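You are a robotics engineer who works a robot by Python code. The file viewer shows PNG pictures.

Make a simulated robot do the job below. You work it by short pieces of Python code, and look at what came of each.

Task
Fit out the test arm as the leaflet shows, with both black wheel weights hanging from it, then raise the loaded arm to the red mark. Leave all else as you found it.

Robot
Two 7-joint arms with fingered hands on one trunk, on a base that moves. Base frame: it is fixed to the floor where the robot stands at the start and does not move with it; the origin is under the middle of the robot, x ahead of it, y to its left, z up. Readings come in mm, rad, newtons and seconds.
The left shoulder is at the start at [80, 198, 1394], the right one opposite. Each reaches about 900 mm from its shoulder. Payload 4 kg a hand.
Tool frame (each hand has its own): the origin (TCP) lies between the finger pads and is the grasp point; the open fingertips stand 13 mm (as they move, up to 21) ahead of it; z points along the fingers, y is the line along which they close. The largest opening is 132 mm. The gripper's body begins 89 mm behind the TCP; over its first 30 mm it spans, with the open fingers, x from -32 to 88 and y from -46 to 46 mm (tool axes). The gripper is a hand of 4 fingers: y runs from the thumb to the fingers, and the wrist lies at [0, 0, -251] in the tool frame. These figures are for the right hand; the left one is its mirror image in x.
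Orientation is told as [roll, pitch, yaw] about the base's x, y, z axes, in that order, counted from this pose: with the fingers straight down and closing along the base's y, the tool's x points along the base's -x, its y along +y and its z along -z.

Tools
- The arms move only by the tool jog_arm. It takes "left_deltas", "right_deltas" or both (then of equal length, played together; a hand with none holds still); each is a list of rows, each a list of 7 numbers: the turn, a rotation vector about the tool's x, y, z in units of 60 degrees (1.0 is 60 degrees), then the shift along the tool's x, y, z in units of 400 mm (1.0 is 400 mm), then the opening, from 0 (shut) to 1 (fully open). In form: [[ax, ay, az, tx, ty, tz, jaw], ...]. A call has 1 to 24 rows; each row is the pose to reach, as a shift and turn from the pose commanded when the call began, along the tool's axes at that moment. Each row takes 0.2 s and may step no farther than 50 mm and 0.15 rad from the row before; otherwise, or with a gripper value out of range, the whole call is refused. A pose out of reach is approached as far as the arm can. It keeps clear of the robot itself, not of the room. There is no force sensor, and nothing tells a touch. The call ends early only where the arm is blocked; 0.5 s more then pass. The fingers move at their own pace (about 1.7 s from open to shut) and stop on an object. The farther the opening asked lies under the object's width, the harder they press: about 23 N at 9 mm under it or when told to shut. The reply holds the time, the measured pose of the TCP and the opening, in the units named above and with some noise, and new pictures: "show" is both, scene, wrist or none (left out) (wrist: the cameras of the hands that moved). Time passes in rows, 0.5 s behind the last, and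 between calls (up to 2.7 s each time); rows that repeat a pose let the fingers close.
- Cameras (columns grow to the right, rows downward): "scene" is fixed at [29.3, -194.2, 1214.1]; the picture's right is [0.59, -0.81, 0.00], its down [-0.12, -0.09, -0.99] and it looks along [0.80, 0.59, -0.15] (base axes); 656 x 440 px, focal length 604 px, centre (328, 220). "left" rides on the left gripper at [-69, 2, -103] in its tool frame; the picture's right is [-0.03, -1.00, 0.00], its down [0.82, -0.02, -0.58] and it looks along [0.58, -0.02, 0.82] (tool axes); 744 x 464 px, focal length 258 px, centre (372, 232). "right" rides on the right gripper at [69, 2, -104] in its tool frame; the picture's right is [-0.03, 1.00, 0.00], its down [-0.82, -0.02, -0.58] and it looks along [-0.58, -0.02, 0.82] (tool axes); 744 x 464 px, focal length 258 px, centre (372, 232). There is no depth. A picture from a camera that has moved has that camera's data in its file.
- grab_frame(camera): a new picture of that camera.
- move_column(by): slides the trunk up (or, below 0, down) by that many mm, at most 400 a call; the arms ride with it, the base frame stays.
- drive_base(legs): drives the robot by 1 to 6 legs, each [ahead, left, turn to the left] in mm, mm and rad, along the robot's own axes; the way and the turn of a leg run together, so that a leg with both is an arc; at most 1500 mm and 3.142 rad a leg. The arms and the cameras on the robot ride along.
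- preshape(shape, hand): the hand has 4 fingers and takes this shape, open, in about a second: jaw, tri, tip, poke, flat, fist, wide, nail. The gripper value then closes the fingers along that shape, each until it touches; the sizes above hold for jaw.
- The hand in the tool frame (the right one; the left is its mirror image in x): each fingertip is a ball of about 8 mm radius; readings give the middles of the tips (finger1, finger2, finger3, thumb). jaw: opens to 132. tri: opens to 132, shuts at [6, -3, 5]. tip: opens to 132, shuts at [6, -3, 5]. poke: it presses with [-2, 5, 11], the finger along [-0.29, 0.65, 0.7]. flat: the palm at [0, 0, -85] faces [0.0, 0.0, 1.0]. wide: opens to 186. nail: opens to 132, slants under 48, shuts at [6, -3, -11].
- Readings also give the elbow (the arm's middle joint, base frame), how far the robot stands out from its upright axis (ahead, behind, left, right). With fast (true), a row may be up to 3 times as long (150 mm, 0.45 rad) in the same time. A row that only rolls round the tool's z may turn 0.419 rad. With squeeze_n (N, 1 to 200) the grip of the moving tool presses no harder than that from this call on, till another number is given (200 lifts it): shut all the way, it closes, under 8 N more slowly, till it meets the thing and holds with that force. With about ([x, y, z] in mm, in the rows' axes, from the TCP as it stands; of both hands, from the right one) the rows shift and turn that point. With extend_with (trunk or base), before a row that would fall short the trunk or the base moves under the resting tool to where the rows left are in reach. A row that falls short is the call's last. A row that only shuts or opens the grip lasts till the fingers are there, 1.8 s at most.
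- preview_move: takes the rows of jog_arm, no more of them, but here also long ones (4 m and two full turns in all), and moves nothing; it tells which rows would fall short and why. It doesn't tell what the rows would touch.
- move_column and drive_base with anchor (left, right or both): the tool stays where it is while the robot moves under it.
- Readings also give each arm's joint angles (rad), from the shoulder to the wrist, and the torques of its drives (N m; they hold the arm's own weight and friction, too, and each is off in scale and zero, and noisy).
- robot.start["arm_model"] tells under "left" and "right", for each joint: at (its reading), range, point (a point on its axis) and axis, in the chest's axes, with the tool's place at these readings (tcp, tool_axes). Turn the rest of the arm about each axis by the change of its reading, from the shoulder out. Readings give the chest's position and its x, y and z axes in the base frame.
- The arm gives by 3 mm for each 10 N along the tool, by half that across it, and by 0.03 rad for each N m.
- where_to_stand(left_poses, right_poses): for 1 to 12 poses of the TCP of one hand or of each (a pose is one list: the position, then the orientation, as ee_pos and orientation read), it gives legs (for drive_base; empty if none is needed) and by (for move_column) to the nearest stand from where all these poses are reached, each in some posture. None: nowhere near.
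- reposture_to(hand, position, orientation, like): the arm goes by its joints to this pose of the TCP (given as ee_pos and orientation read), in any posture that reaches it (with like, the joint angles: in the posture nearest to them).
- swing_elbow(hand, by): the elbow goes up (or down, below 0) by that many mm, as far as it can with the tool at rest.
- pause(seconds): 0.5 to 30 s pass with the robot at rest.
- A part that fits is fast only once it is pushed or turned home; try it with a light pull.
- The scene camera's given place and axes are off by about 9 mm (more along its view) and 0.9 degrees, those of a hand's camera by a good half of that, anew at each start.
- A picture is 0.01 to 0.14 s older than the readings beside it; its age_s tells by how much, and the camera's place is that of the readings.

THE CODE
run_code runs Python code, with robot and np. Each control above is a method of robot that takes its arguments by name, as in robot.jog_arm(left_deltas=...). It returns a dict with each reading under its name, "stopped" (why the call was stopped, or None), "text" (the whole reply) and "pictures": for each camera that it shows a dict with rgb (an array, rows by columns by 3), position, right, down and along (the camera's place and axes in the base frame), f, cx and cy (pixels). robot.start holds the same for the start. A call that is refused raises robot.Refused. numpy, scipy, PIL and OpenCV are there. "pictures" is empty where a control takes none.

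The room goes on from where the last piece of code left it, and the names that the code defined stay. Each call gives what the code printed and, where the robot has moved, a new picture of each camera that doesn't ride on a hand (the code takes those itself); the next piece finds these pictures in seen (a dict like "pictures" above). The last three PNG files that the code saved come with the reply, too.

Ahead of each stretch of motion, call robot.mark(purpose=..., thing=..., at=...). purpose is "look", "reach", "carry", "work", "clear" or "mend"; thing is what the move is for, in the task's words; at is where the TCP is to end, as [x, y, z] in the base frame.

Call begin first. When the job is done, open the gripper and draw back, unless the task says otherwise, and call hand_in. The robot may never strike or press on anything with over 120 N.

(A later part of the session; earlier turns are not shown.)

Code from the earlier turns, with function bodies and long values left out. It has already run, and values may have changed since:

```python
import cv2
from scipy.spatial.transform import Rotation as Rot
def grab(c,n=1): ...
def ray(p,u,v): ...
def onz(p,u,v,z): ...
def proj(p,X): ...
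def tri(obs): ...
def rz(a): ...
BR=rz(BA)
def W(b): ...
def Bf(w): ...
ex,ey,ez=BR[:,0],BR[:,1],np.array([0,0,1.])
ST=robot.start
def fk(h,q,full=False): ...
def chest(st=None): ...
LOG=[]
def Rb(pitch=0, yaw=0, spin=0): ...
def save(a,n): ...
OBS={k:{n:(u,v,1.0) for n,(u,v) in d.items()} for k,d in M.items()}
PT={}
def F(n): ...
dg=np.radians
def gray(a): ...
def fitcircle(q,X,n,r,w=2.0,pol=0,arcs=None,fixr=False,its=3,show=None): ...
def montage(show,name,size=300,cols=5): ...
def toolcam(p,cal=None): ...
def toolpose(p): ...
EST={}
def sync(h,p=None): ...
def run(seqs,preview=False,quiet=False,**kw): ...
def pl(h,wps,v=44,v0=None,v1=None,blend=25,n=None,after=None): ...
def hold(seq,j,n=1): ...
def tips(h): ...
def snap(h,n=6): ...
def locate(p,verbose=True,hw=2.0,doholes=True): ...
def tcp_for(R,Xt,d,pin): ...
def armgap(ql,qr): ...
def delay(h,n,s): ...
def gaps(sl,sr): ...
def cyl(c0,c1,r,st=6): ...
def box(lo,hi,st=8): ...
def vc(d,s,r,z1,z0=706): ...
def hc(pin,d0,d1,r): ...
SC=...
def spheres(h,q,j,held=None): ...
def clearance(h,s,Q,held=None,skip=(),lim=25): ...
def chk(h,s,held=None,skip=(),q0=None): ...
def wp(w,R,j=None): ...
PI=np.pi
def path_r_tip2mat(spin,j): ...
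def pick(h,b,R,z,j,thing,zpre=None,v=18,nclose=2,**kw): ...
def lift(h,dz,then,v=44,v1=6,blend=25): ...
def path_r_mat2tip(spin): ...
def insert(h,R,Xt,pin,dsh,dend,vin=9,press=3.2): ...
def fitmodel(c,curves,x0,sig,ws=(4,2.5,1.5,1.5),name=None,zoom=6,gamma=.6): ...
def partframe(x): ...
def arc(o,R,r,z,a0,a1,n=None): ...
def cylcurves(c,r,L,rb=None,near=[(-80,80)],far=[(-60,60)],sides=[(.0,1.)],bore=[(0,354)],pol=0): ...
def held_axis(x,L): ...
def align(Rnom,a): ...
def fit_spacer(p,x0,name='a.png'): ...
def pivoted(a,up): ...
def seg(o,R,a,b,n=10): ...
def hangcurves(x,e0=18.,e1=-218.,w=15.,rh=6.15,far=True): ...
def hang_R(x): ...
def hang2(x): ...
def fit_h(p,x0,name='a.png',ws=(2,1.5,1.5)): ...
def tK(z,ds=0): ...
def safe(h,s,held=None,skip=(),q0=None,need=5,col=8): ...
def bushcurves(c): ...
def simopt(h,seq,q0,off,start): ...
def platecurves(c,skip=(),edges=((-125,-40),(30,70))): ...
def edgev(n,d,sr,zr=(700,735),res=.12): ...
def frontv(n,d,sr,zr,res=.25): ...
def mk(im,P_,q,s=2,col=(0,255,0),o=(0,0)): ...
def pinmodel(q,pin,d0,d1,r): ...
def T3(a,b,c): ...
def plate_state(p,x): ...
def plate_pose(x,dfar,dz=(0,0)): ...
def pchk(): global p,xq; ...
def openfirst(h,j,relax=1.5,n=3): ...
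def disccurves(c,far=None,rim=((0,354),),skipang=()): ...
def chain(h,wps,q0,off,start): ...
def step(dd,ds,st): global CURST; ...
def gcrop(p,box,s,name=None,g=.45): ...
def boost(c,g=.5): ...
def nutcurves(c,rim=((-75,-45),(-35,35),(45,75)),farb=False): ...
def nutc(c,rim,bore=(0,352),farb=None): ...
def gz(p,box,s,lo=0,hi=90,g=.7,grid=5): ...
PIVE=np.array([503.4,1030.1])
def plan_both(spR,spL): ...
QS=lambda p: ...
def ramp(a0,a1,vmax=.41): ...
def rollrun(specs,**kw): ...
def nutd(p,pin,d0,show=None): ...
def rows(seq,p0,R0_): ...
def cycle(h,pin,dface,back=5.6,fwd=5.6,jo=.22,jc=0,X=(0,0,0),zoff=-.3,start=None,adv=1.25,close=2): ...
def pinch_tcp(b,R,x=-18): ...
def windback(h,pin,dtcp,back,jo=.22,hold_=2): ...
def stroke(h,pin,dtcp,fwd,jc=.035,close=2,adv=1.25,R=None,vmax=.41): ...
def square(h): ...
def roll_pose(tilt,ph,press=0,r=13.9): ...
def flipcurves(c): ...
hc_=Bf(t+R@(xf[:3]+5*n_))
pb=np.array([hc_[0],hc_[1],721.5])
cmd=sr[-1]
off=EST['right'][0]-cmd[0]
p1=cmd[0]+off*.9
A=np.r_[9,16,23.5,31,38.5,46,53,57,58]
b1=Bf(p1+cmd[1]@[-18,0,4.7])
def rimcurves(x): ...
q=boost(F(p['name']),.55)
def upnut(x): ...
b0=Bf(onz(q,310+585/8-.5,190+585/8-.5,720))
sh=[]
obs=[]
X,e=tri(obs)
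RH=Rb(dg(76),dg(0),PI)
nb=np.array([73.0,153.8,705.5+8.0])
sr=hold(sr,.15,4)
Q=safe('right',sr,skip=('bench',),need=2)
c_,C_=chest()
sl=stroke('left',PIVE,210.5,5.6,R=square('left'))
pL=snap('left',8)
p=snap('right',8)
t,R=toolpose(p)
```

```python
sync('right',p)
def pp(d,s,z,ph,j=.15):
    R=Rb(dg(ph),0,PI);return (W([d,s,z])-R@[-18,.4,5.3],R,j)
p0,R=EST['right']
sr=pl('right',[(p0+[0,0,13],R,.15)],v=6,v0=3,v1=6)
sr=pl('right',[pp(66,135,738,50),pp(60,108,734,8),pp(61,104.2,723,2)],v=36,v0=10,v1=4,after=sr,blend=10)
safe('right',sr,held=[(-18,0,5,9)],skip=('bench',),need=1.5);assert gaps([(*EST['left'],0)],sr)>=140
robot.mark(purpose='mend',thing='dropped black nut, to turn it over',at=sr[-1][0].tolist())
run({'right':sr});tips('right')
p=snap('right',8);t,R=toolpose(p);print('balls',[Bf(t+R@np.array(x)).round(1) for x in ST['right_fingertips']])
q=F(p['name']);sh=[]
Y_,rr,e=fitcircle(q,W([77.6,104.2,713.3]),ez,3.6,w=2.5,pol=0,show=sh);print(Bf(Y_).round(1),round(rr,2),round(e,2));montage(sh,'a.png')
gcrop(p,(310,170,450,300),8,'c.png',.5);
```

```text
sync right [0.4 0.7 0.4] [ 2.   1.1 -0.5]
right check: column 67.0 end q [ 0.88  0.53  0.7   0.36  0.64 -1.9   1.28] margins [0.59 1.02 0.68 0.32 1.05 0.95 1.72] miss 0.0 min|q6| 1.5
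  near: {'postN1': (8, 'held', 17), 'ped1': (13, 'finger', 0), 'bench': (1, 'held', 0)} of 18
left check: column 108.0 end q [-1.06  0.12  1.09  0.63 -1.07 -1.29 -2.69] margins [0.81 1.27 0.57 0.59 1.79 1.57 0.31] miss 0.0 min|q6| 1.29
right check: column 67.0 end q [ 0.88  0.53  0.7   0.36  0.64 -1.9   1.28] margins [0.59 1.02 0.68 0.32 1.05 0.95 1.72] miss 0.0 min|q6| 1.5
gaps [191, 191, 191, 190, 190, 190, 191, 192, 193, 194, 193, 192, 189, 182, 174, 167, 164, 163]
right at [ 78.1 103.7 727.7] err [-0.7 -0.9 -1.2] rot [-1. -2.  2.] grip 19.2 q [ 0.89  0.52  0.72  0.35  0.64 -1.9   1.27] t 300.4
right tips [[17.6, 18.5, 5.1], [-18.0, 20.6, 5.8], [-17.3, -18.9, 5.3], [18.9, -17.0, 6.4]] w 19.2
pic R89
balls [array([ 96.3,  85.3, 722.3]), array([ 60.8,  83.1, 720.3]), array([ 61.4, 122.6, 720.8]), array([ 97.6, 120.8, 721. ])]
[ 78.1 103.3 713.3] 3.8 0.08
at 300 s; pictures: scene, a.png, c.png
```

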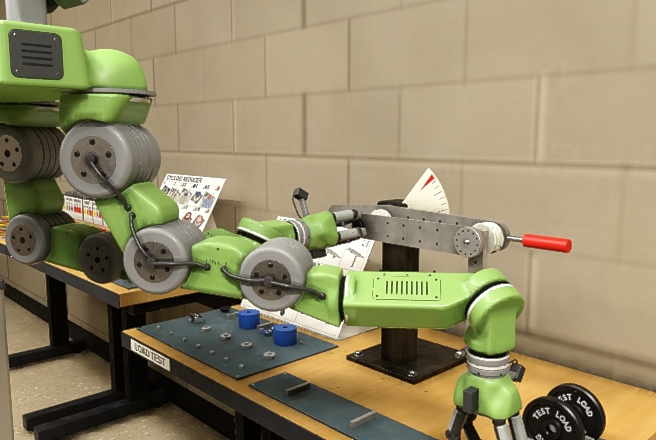

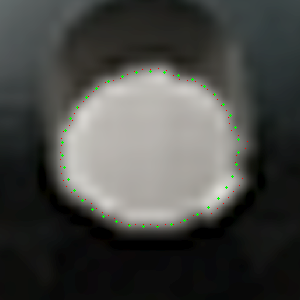

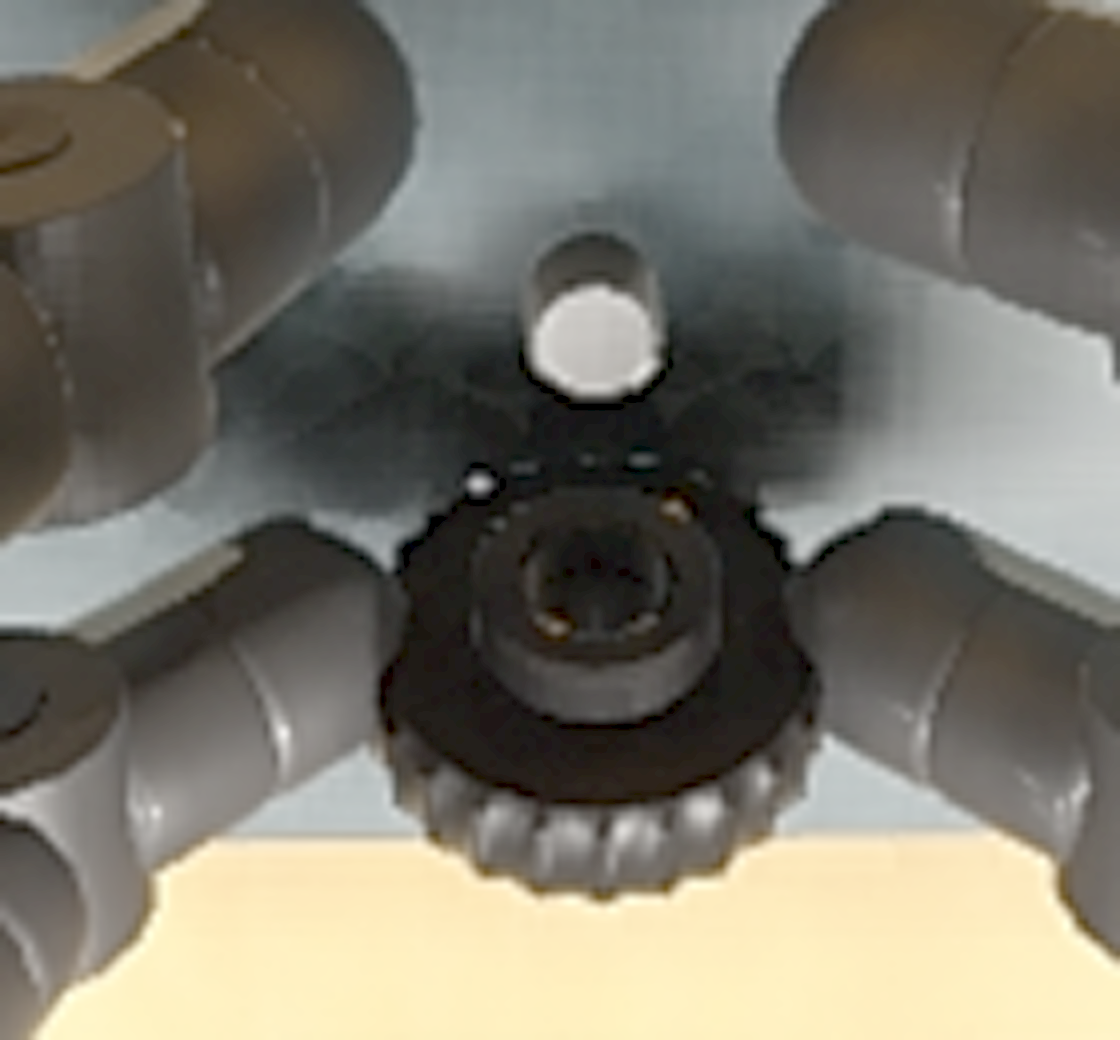

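```python
sync('right',p)
def pp(d,s,z,ph,j=.15):
    R=Rb(dg(ph),0,PI);return (W([d,s,z])-R@[-17.7,.8,5.5],R,j)
sr=[pp(d,103.3,722.3,ph) for d,ph in((64,2),(67.5,2),(70,2),(72.3,3),(74.5,5),(76.7,8),(79,11),(81.2,14),(83.4,17),(85.6,20),(87.5,22),(88.5,22))]
safe('right',sr,skip=('bench',),need=1.5)
run({'right':sr});tips('right')
p=snap('right',8);t,R=toolpose(p);print('balls',[Bf(t+R@np.array(x)).round(1) for x in ST['right_fingertips']])
gcrop(p,(310,170,450,300),8,'c.png',.5);
```

```text
sync right [-0.7 -0.9 -1.2] [-1.1 -1.8  1.5]
right check: column 140.0 end q [ 0.97  0.31  0.82  0.53  0.85 -1.73  1.1 ] margins [0.89 1.46 0.84 0.3  2.01 0.97 1.72] miss 0.0 min|q6| 1.73
  near: {'postN1': (9, 'finger', 4), 'bench': (9, 'finger', 11)} of 12
right at [104.  105.4 734.4] err [1.2 1.3 0.4] rot [ 2.  5. -1.] grip 18.2 q [ 0.98  0.31  0.83  0.51  0.85 -1.74  1.1 ] t 303.3
right tips [[17.6, 18.5, 5.1], [-17.7, 17.4, 4.8], [-18.3, -17.4, 6.1], [18.9, -17.0, 6.4]] w 18.2
pic R90
balls [array([122.2,  88. , 735.8]), array([ 89.3,  89.3, 723.1]), array([ 89.3, 124.1, 721.7]), array([124. , 123.5, 735.2])]
at 304 s; pictures: scene, c.png
```

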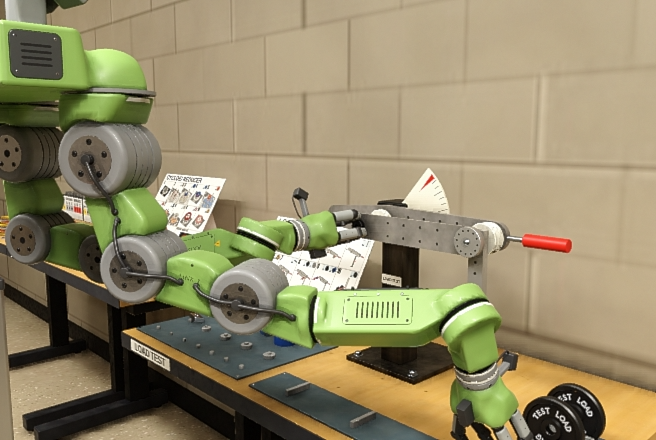

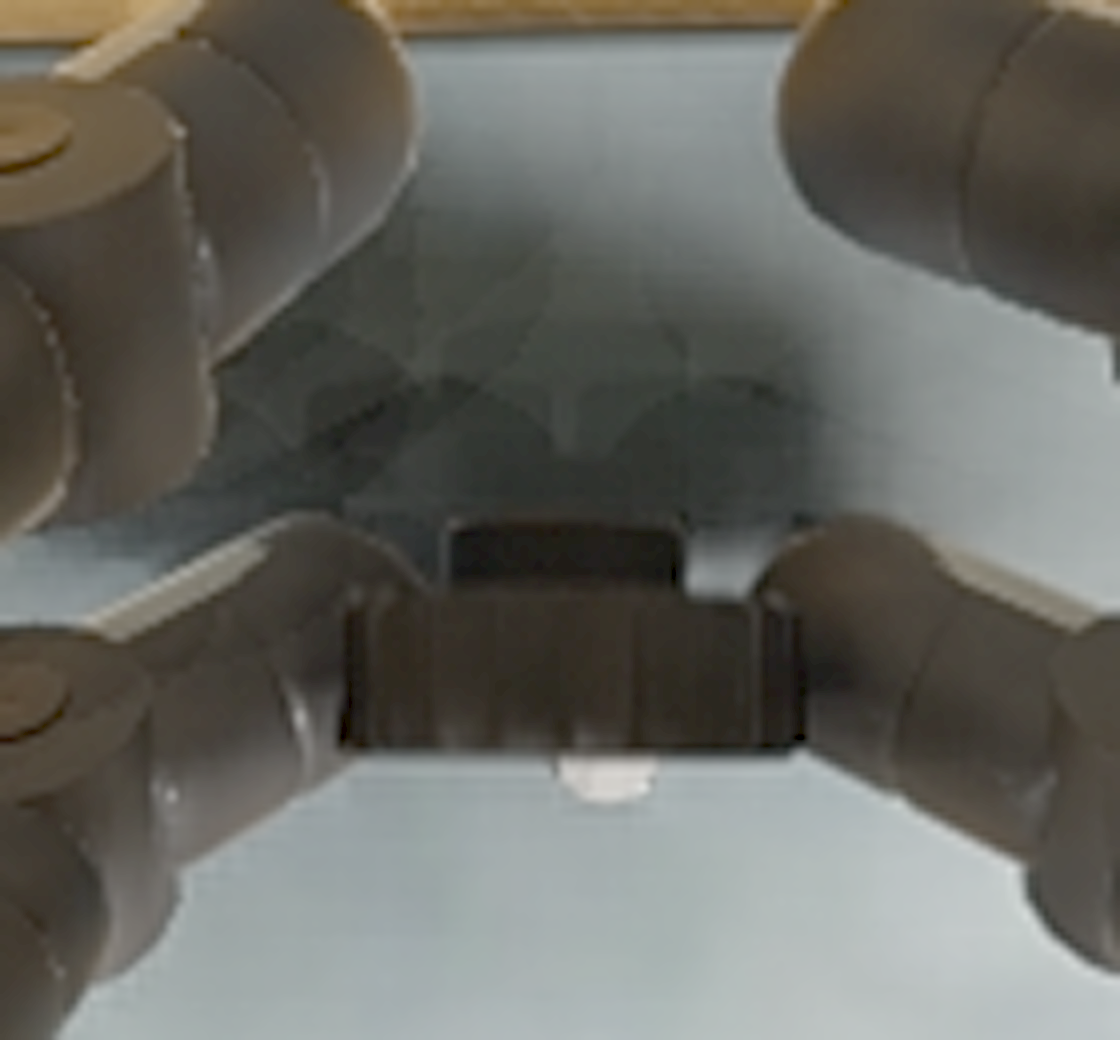

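```python
c=boost(toolcam(p),.5);print(c['position'])
def edgeon(c):
    def f(x):
        o=np.array(x[:3]);R=Rot.from_rotvec([x[3],x[4],0]).as_matrix();v=R.T@(c['position']-o);a=np.degrees(np.arctan2(v[1],v[0]))
        out=[(arc(o,R,14.8,0,a-75,a+75,48),0),(arc(o,R,14.8,10,a+40,a+80,12),0),(arc(o,R,14.8,10,a-80,a-40,12),0),(arc(o,R,8.0,15,a-65,a+65,20),0)]
        for sg in(1,-1):
            e=np.radians(a+sg*83.5);out.append((seg(o,R,[14.9*np.cos(e),14.9*np.sin(e),1.],[14.9*np.cos(e),14.9*np.sin(e),9],12),0))
            e=np.radians(a+sg*86.5);out.append((seg(o,R,[8*np.cos(e),8*np.sin(e),11],[8*np.cos(e),8*np.sin(e),14],8),0))
        return out
    return f
r_=ray(c,310+573/8-.5,170+750/8-.5)
for L in(122,127,132):
    xf=fitmodel(c,edgeon(c),np.r_[c['position']+L*r_,0,dg(52)],np.array([4,4,4,.05,.08]),ws=(3,2,1.5),name='a.png',zoom=14,gamma=1)
o=xf[:3];n_=Rot.from_rotvec([xf[3],xf[4],0]).as_matrix()[:,2]
for b in ST['right_fingertips'][1:3]:
    b=np.array(b);h_=(b-o)@n_;print('ball along',h_.round(1),'radial',(b-o-h_*n_).round(1),np.linalg.norm(b-o-h_*n_).round(1))
print('head centre',Bf(t+R@(o+5*n_)).round(1),'axis',(BR.T@R@n_).round(2))
```

```text
[ 65.806  -3.041 -99.477]
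fit [-26.758  -1.789   2.597  -0.027   0.811] sd [0.291 0.057 0.433 0.004 0.01 ] med 0.18 n 132
fit [-26.779  -1.791   2.649  -0.027   0.813] sd [0.294 0.057 0.441 0.004 0.01 ] med 0.22 n 132
fit [-26.865  -1.789   2.789  -0.027   0.815] sd [0.296 0.057 0.444 0.004 0.01 ] med 0.23 n 132
ball along 8.5 radial [ 3.  19.  -3.8] 19.6
ball along 8.1 radial [  2.7 -15.8  -2.3] 16.2
head centre [ 84.7 108.3 719.8] axis [ 0.93 -0.03 -0.37]
at 304 s; pictures: a.png
```

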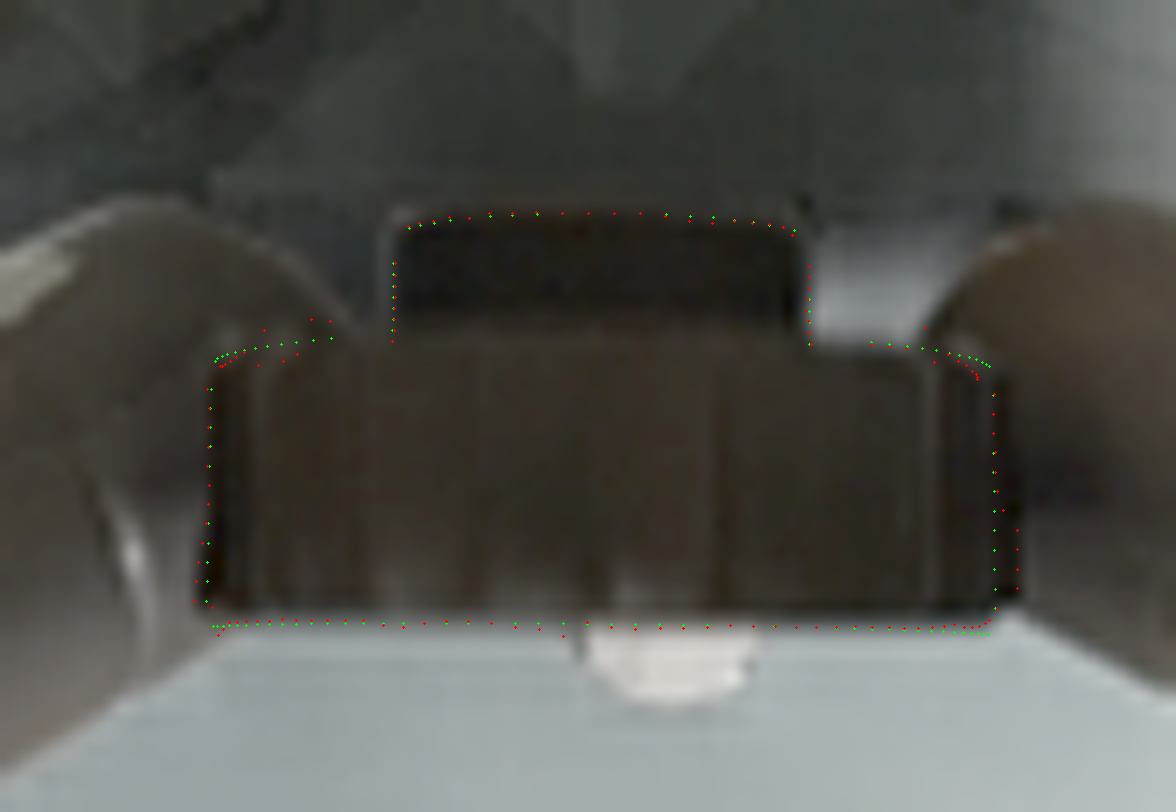

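```python
sr=[pp(d,103.3,z,ph) for d,z,ph in((89.7,722.3,20),(91.3,722.2,16),(93,722,11),(94.5,721.6,6),(96,721,1),(97,720.4,-4),(97.5,720,-8),(97.5,720,-10))]
safe('right',sr,skip=('bench',),need=1.5)
run({'right':sr});tips('right')
p=snap('right',8);t,R=toolpose(p);print('balls',[Bf(t+R@np.array(x)).round(1) for x in ST['right_fingertips']])
gcrop(p,(310,170,450,300),8,'c.png',.5);
```

```text
right check: column 147.0 end q [ 0.77  1.08 -0.18  0.63  0.52 -2.01  1.44] margins [0.91 1.08 0.27 0.19 2.04 0.85 1.56] miss 13.4 min|q6| 1.74
  near: {'postN1': (11, 'finger', 7), 'bench': (4, 'finger', 6), 'weights': (2, 'cam', 6)} of 8
Traceback (most recent call last):
  File "code159", line 2, in <module>
    safe('right',sr,skip=('bench',),need=1.5)
    ~~~~^^^^^^^^^^^^^^^^^^^^^^^^^^^^^^^^^^^^^
  File "code83", line 5, in safe
    if bad or cl<col or Q[:,7].max()>3: raise RuntimeError(f'not run: {bad} column {cl:.0f} miss {Q[:,7].max():.1f}')
                                        ^^^^^^^^^^^^^^^^^^^^^^^^^^^^^^^^^^^^^^^^^^^^^^^^^^^^^^^^^^^^^^^^^^^^^^^^^^^^^
RuntimeError: not run: {} column 147 miss 13.4
at 304 s; pictures: none, as the robot has not moved
```

```python
sr=[pp(*a) for a in((90,103.6,722.3,20.5),(92,106,722.3,18),(93,112,722.3,14),(92.5,121,722.2,10),(90.5,131,722,5),(88,141,721.6,0),(86,149,721,-4),(85,153,720.4,-8),(85,154,720,-9))]
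safe('right',sr,skip=('bench',),need=1.5);assert gaps([(*EST['left'],0)],sr)>=130
run({'right':sr});tips('right')
p=snap('right',8);t,R=toolpose(p);print('balls',[Bf(t+R@np.array(x)).round(1) for x in ST['right_fingertips']])
gcrop(p,(310,170,450,300),8,'c.png',.5);
```

```text
right check: column 146.0 end q [ 0.73  0.65  0.62  0.24  0.54 -1.98  1.48] margins [0.91 1.49 0.84 0.21 2.04 0.88 1.52] miss 0.0 min|q6| 1.73
  near: {'postN1': (7, 'finger', 3), 'bench': (1, 'finger', 8), 'ped1': (18, 'finger', 8)} of 9
left check: column 107.0 end q [-1.06  0.12  1.09  0.63 -1.07 -1.29 -2.7 ] margins [0.81 1.27 0.57 0.59 1.79 1.57 0.31] miss 0.0 min|q6| 1.29
right check: column 146.0 end q [ 0.73  0.65  0.62  0.24  0.54 -1.98  1.48] margins [0.91 1.49 0.84 0.21 2.04 0.88 1.52] miss 0.0 min|q6| 1.73
gaps [180, 176, 169, 163, 155, 147, 140, 135, 134]
right at [103.6 154.6 723.4] err [ 0.2 -0.2  0.7] rot [ 1. -2. -3.] grip 18.5 q [ 0.73  0.63  0.65  0.26  0.56 -2.01  1.49] t 307.3
right tips [[17.6, 18.5, 5.1], [-18.2, 17.9, 5.0], [-17.8, -17.0, 5.2], [18.8, -17.3, 5.2]] w 18.5
pic R91
balls [array([120.1, 136. , 716.1]), array([ 84.8, 136.7, 721.8]), array([ 85.3, 171.6, 721.5]), array([121.4, 171.8, 715.9])]
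at 307 s; pictures: scene, c.png
```

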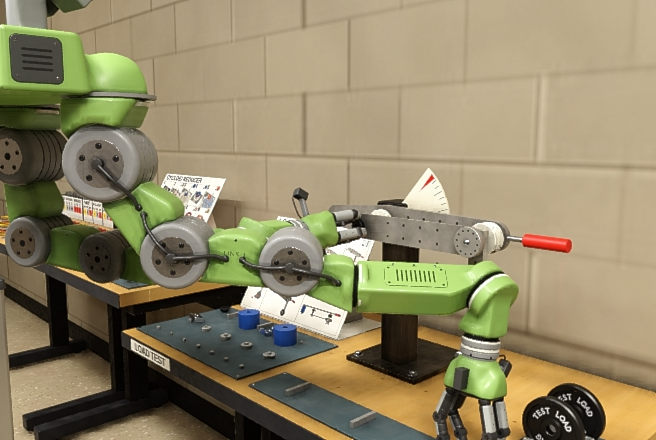

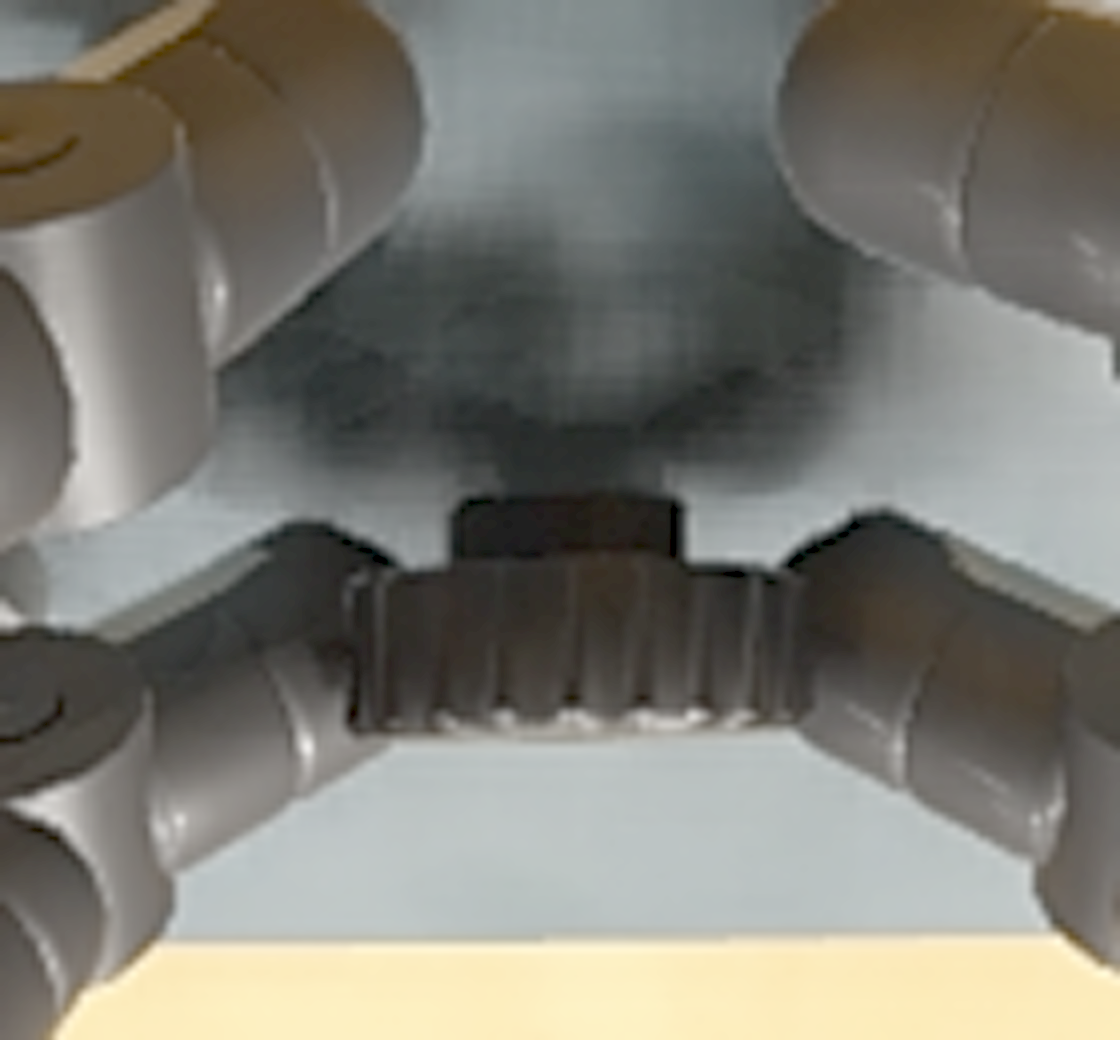

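```python
sr=[pp(*a) for a in((88,154,719.8,-9),(92,154,718.6,-9),(94,154,716.6,-9),(94,154,715.2,-9))]
sr+=[sr[-1][:2]+(j,) for j in(.19,.23,.3)]
safe('right',sr,skip=('bench',),need=1.5);assert gaps([(*EST['left'],0)],sr)>=125
run({'right':sr});tips('right')
p=snap('right',8);t,R=toolpose(p);print('balls',[Bf(t+R@np.array(x)).round(1) for x in ST['right_fingertips']])
gcrop(p,(310,170,450,300),8,'c.png',.5);
```

```text
right check: column 204.0 end q [ 0.72  0.69  0.56  0.25  0.54 -1.97  1.48] margins [1.14 1.47 1.01 0.21 2.31 0.86 1.51] miss 0.0 min|q6| 1.97
  near: {'postN1': (16, 'finger', 6), 'ped1': (12, 'finger', 6), 'bench': (-4, 'finger', 3)} of 7
left check: column 108.0 end q [-1.06  0.11  1.13  0.59 -1.07 -1.29 -2.69] margins [0.8  1.26 0.53 0.56 1.79 1.57 0.31] miss 0.0 min|q6| 1.29
right check: column 204.0 end q [ 0.72  0.69  0.56  0.25  0.54 -1.97  1.48] margins [1.14 1.47 1.01 0.21 2.31 0.86 1.51] miss 0.0 min|q6| 1.97
gaps [132, 131, 131, 131, 131, 131, 131]
right at [115.5 154.5 722.4] err [ 3.1 -0.3  4.5] rot [-1. -9. -3.] grip 41.9 q [ 0.72  0.69  0.58  0.24  0.55 -1.98  1.48] t 309.8
right tips [[17.7, 31.9, 5.7], [-18.0, 20.2, 2.9], [-18.1, -20.5, 2.9], [17.8, -31.7, 4.1]] w 41.9
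pic R92
balls [array([130.6, 124.2, 711.7]), array([ 95.7, 135.9, 719.8]), array([ 95.7, 176.6, 719.9]), array([131. , 187.8, 713.4])]
at 310 s; pictures: scene, c.png
```

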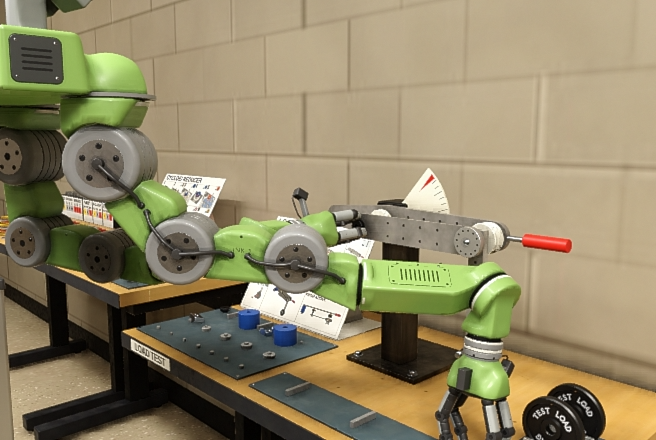

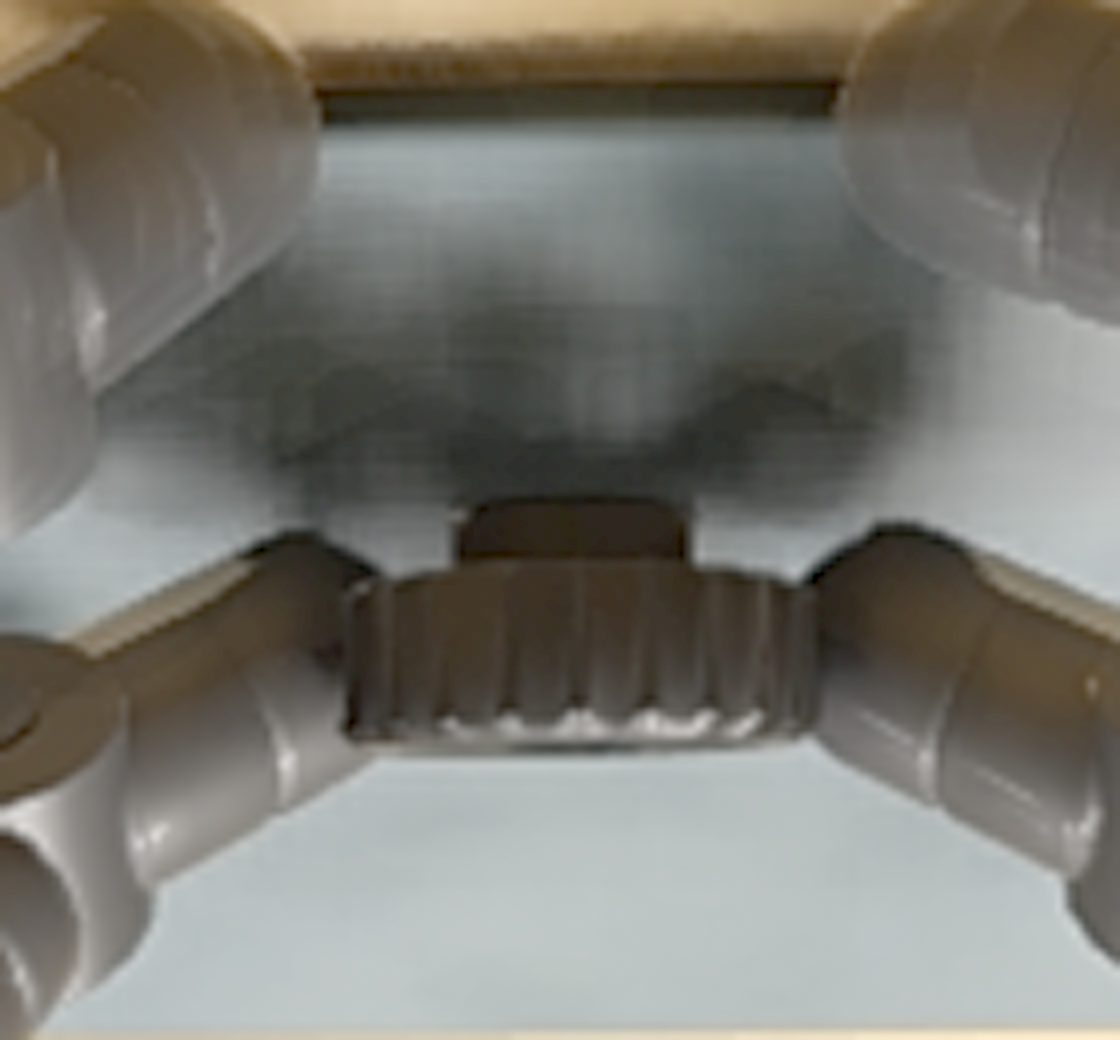

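```python
p1=grab('right',1);p2=grab('right',1);r=robot.grab_frame(camera='right');print(r['text'][:200]);print({k:v for k,v in r.items() if k.startswith('right')})
gcrop(p2,(0,0,744,464),1.6,'b.png',.8);save(np.hstack([gcrop(x,(310,170,450,300),5,None,.5) for x in(p1,p2)]),'c.png')
print(LOG[-1]['text'])
```

```text
taken
{}
clock: 309.8
left_ee_pos: [1046.7, 484.0, 1030.3]
left_orientation: [-1.58, -1.192, 1.401]
left_grip_width: 4.7
left_shape: tri
left_fingertips: [[-17.2, 9.6, 3.9], [17.5, 8.0, 4.4], [18.1, -8.8, 5.1], [-19.9, -9.3, 3.9]]
left_joint angles: [-1.068, 0.103, 1.133, 0.597, -1.079, -1.293, -2.691]
left_joint torques: [1.57, 19.92, 19.29, 11.65, -2.15, -0.19, 0.03]
left_elbow: [705.4, 818.7, 986.6]
right_ee_pos: [890.2, 157.2, 722.9]
right_orientation: [0.001, -0.148, 2.965]
right_grip_width: 41.9
right_shape: jaw
right_fingertips: [[17.7, 31.9, 5.7], [-18.0, 20.2, 2.9], [-18.1, -20.5, 2.9], [17.8, -31.7, 4.1]]
right_joint angles: [0.723, 0.686, 0.579, 0.244, 0.55, -1.977, 1.484]
right_joint torques: [-0.1, 15.47, 10.46, 4.72, -0.14, -0.11, 0.21]
right_elbow: [739.8, 390.6, 1026.1]
right joints allow a turn about the tool's z of: [1.571, -4.538]
trunk travel left (down, up): [-586.0, 254.0]
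robot x, y, heading: [529.9, 821.0, -0.193]
stands out: [592.0, 275.0, 288.0, 649.0]
chest position: [532.7, 818.7, 1172.9]
chest axes: [[0.9816, -0.1908, -0.0016], [0.1908, 0.9816, 0.0018], [0.0012, -0.0021, 1.0]]
at 310 s; pictures: b.png, c.png
```

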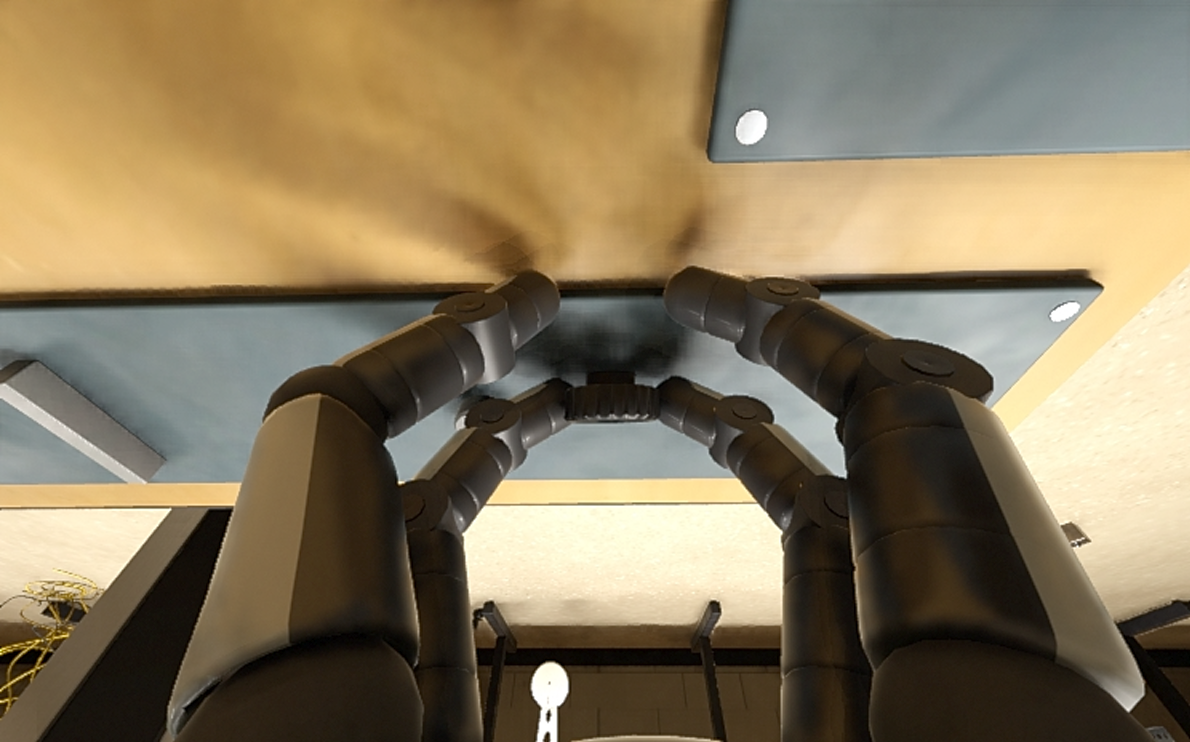

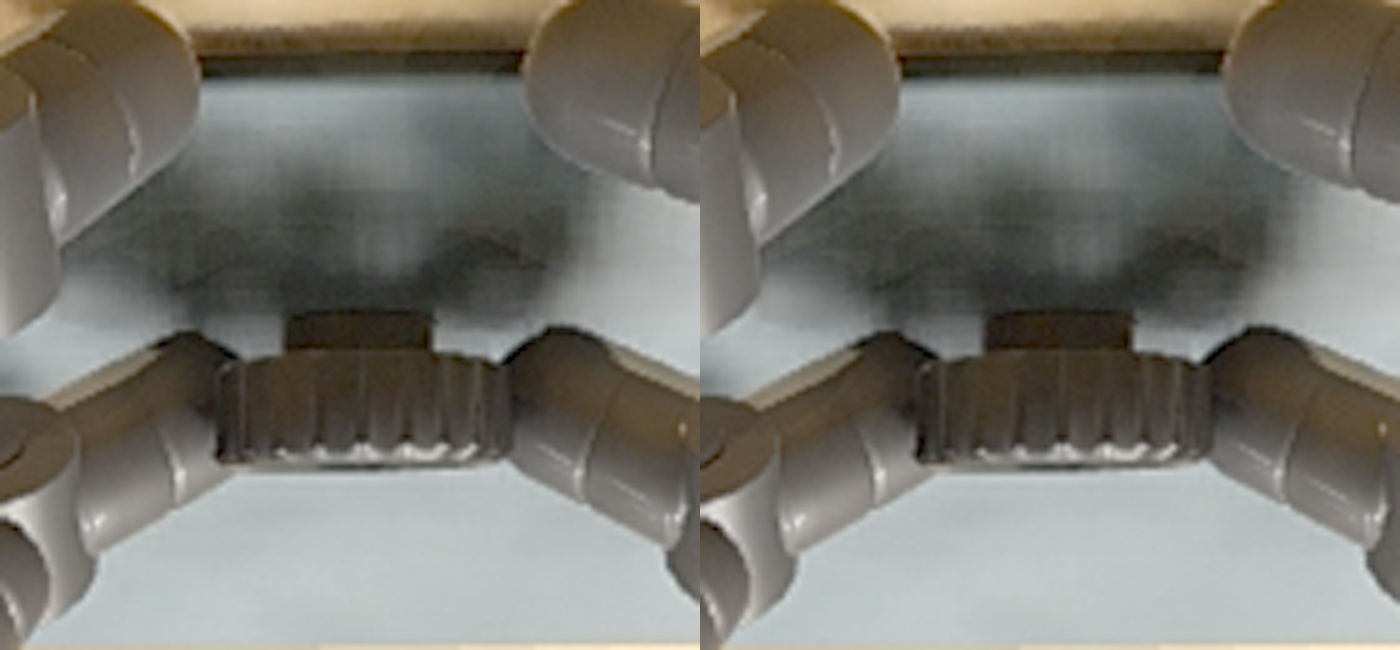

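```python
p0,R=EST['right'];e=BR@np.array([2.4,0,4.5])
sr=[(p0+e*f,R,.3) for f in(.3,.55,.75,.9,1.05,1.2,1.35)]
run({'right':sr});tips('right')
p=snap('right',6);t,R=toolpose(p);print('balls',[Bf(t+R@np.array(x)).round(1) for x in ST['right_fingertips']])
gcrop(p,(310,170,450,300),8,'c.png',.5);
```

```text
right at [115.4 154.9 724.1] err [-0.2  0.1  0.1] rot [ 3. -1. -3.] grip 39.1 q [ 0.72  0.7   0.57  0.23  0.55 -1.98  1.49] t 311.7
right tips [[16.9, 28.0, 5.9], [-18.8, 28.2, 5.2], [-18.1, -28.0, 5.8], [17.7, -28.2, 5.2]] w 39.1
pic R93
balls [array([131.2, 126.9, 715.1]), array([ 96. , 126.8, 721.4]), array([ 96.8, 183. , 720.8]), array([132.2, 183.1, 715.8])]
at 312 s; pictures: scene, c.png
```

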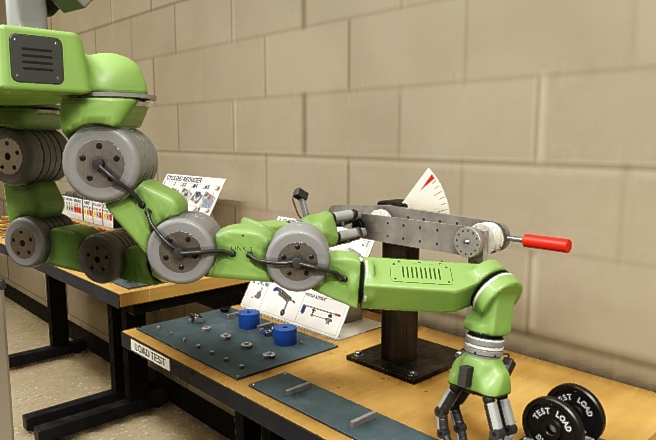

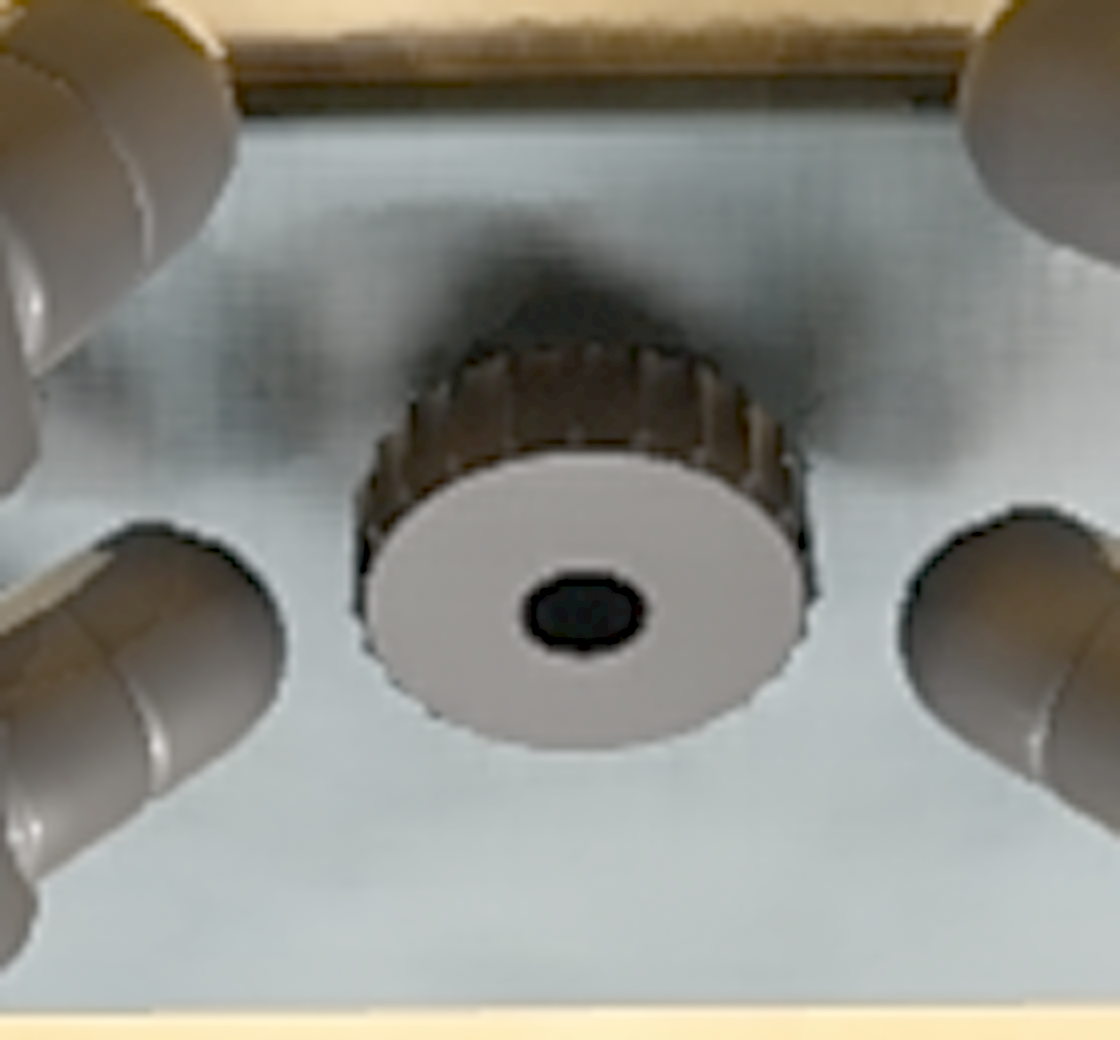

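```python
q=F(p['name']);b0=onz(q,310+585/8-.5,170+612/8-.5,720.6)
Y,rr,e=fitcircle(q,b0,ez,4.3,w=2,pol=0);print(Bf(Y),rr,e)
c=boost(toolcam(p),.7);t,R=toolpose(p)
def upr(x):
    o=W(x[:3]);v=BR.T@(q['position']-o);a=np.degrees(np.arctan2(v[1],v[0]))
    return [(arc(o,BR,4.3,0,a,a+350,36),0),(arc(o,BR,14.0,0,a-60,a+60,40),0),(arc(o,BR,14.0,0,a+120,a+240,40),0)]
xu=fitmodel(q,upr,np.r_[Bf(Y)],np.array([2,2,1.5]),ws=(2,1.5),name='a.png',zoom=12,gamma=1)
sync('right',p)
RV=Rb(0,0,PI);bn=Bf(Y)
sr=pl('right',[(W([bn[0]+3,bn[1],723.5]),Rb(dg(-1),0,PI),.3),(W([bn[0],bn[1],721.2]),RV,.3)],v=10,v0=6,v1=3,blend=3);sr=hold(sr,.3);sr=hold(sr,.035,3)
safe('right',sr,skip=('bench',),need=1.5)
robot.mark(purpose='reach',thing='black nut for the tip pin',at=sr[-1][0].tolist())
run({'right':sr});tips('right')
p=snap('right',8);c=boost(toolcam(p))
xr0=fitmodel(c,nutc(c,((-60,60),)),np.r_[0,0,.6,0,0,0,14.3],np.array([2,2,1,.01,.01,.001,.2]),ws=(4,2,1.5,1.5))
gcrop(p,(300,140,470,300),6,'b.png',.6);
```

```text
[ 97.995 155.547 720.6  ] 4.264613720408339 0.04700827523847728
fit [ 98.959 155.554 721.484] sd [0.261 0.051 0.25 ] med 0.12 n 116
sync right [-0.2  0.1  0.1] [ 2.6 -0.9 -2.9]
right check: column 164.0 end q [ 0.78  0.39  0.85  0.38  0.65 -1.98  1.42] margins [1.08 1.5  0.81 0.21 2.22 0.87 1.51] miss 0.0 min|q6| 1.98
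  near: {'postN1': (11, 'finger', 7), 'ped1': (7, 'finger', 6), 'bench': (2, 'finger', 0)} of 11
right at [ 99.3 155.6 722.6] err [1.3 0.1 1.4] rot [ 0.  6. -1.] grip 4.0 q [ 0.78  0.39  0.85  0.38  0.65 -1.98  1.42] t 315.3
right tips [[17.7, 3.1, 2.8], [-17.9, 5.1, 2.7], [-18.2, -5.4, 3.1], [19.1, -5.3, 3.1]] w 4.0
pic R94
fit [-2.062 -1.608  1.755 -0.009  0.018  0.    14.339] sd [0.483 0.061 0.697 0.009 0.009 0.001 0.124] med 0.50 n 86
at 315 s; pictures: scene, a.png, b.png
```

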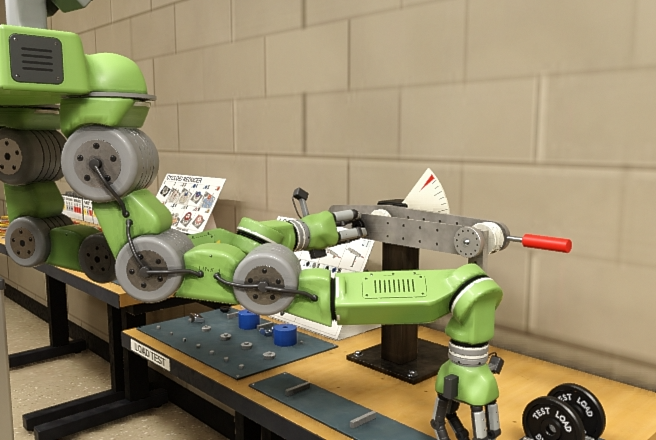

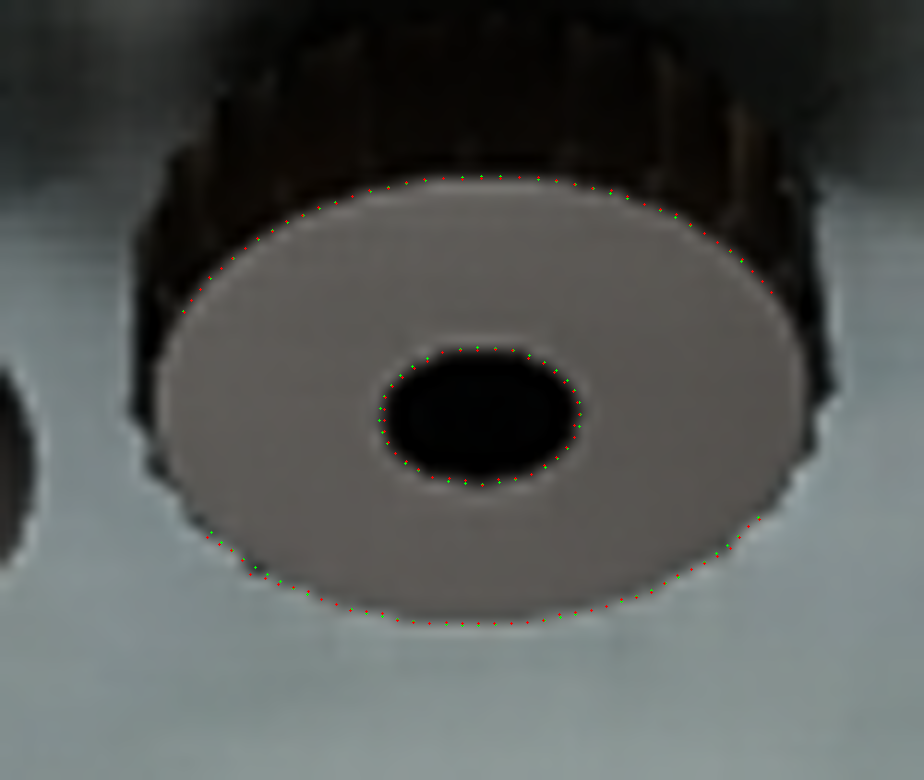

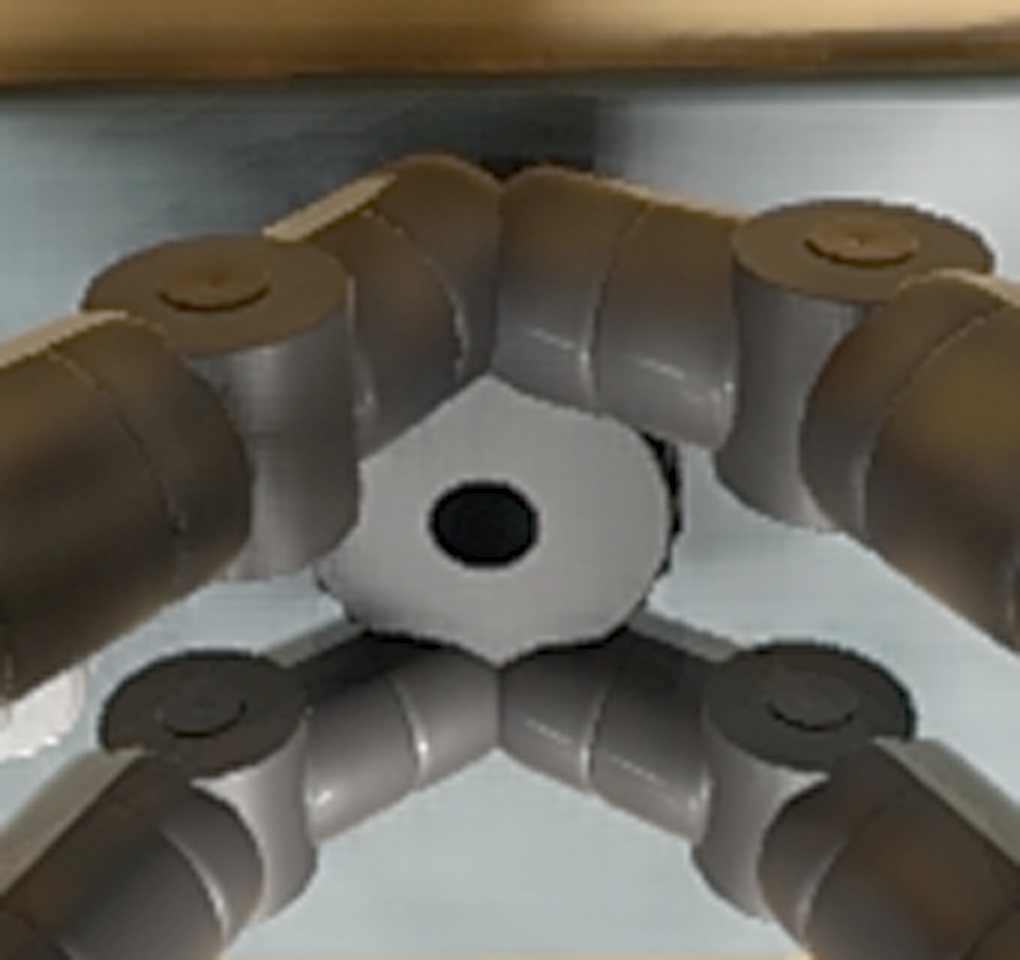

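```python
p0,R=EST['right']
run({'right':[(p0+[0,0,1.5],R,.035),(p0+[0,0,1.8],R,.3),(p0+[0,0,1.8],R,.3)]});tips('right')
p=snap('right',6);q=F(p['name']);t,R_=toolpose(p)
g=gray(q['rgb'])[195:255,350:410];g=cv2.GaussianBlur(g,(0,0),3);yy,xx=np.unravel_index(np.where(cv2.GaussianBlur(g,(0,0),7)>40,g-cv2.GaussianBlur(g,(0,0),7),0).argmin(),g.shape)
Y,rr,e=fitcircle(q,onz(q,350+xx,195+yy,721),ez,4.3,w=2.5,pol=0);print(Bf(Y),rr,e)
xu=fitmodel(q,upr,np.r_[Bf(Y)],np.array([2,2,1.5]),ws=(2,1.5),name='a.png',zoom=8,gamma=1)
gcrop(p,(300,140,470,300),6,'b.png',.6);
```

```text
right at [ 99.2 156.2 724.6] err [1.2 0.6 1.6] rot [-0.  4. -1.] grip 42.2 q [ 0.78  0.39  0.86  0.38  0.65 -1.98  1.42] t 317.0
right tips [[17.7, 32.1, 4.7], [-18.2, 31.9, 5.3], [-17.8, -28.6, 6.2], [18.0, -27.7, 5.1]] w 42.2
pic R95
[107.892 144.961 721.   ] 1.28514855048077 0.1280190156879717
fit [107.003 145.792 719.034] sd [0.357 0.148 0.629] med 0.80 n 101
at 318 s; pictures: scene, a.png, b.png
```

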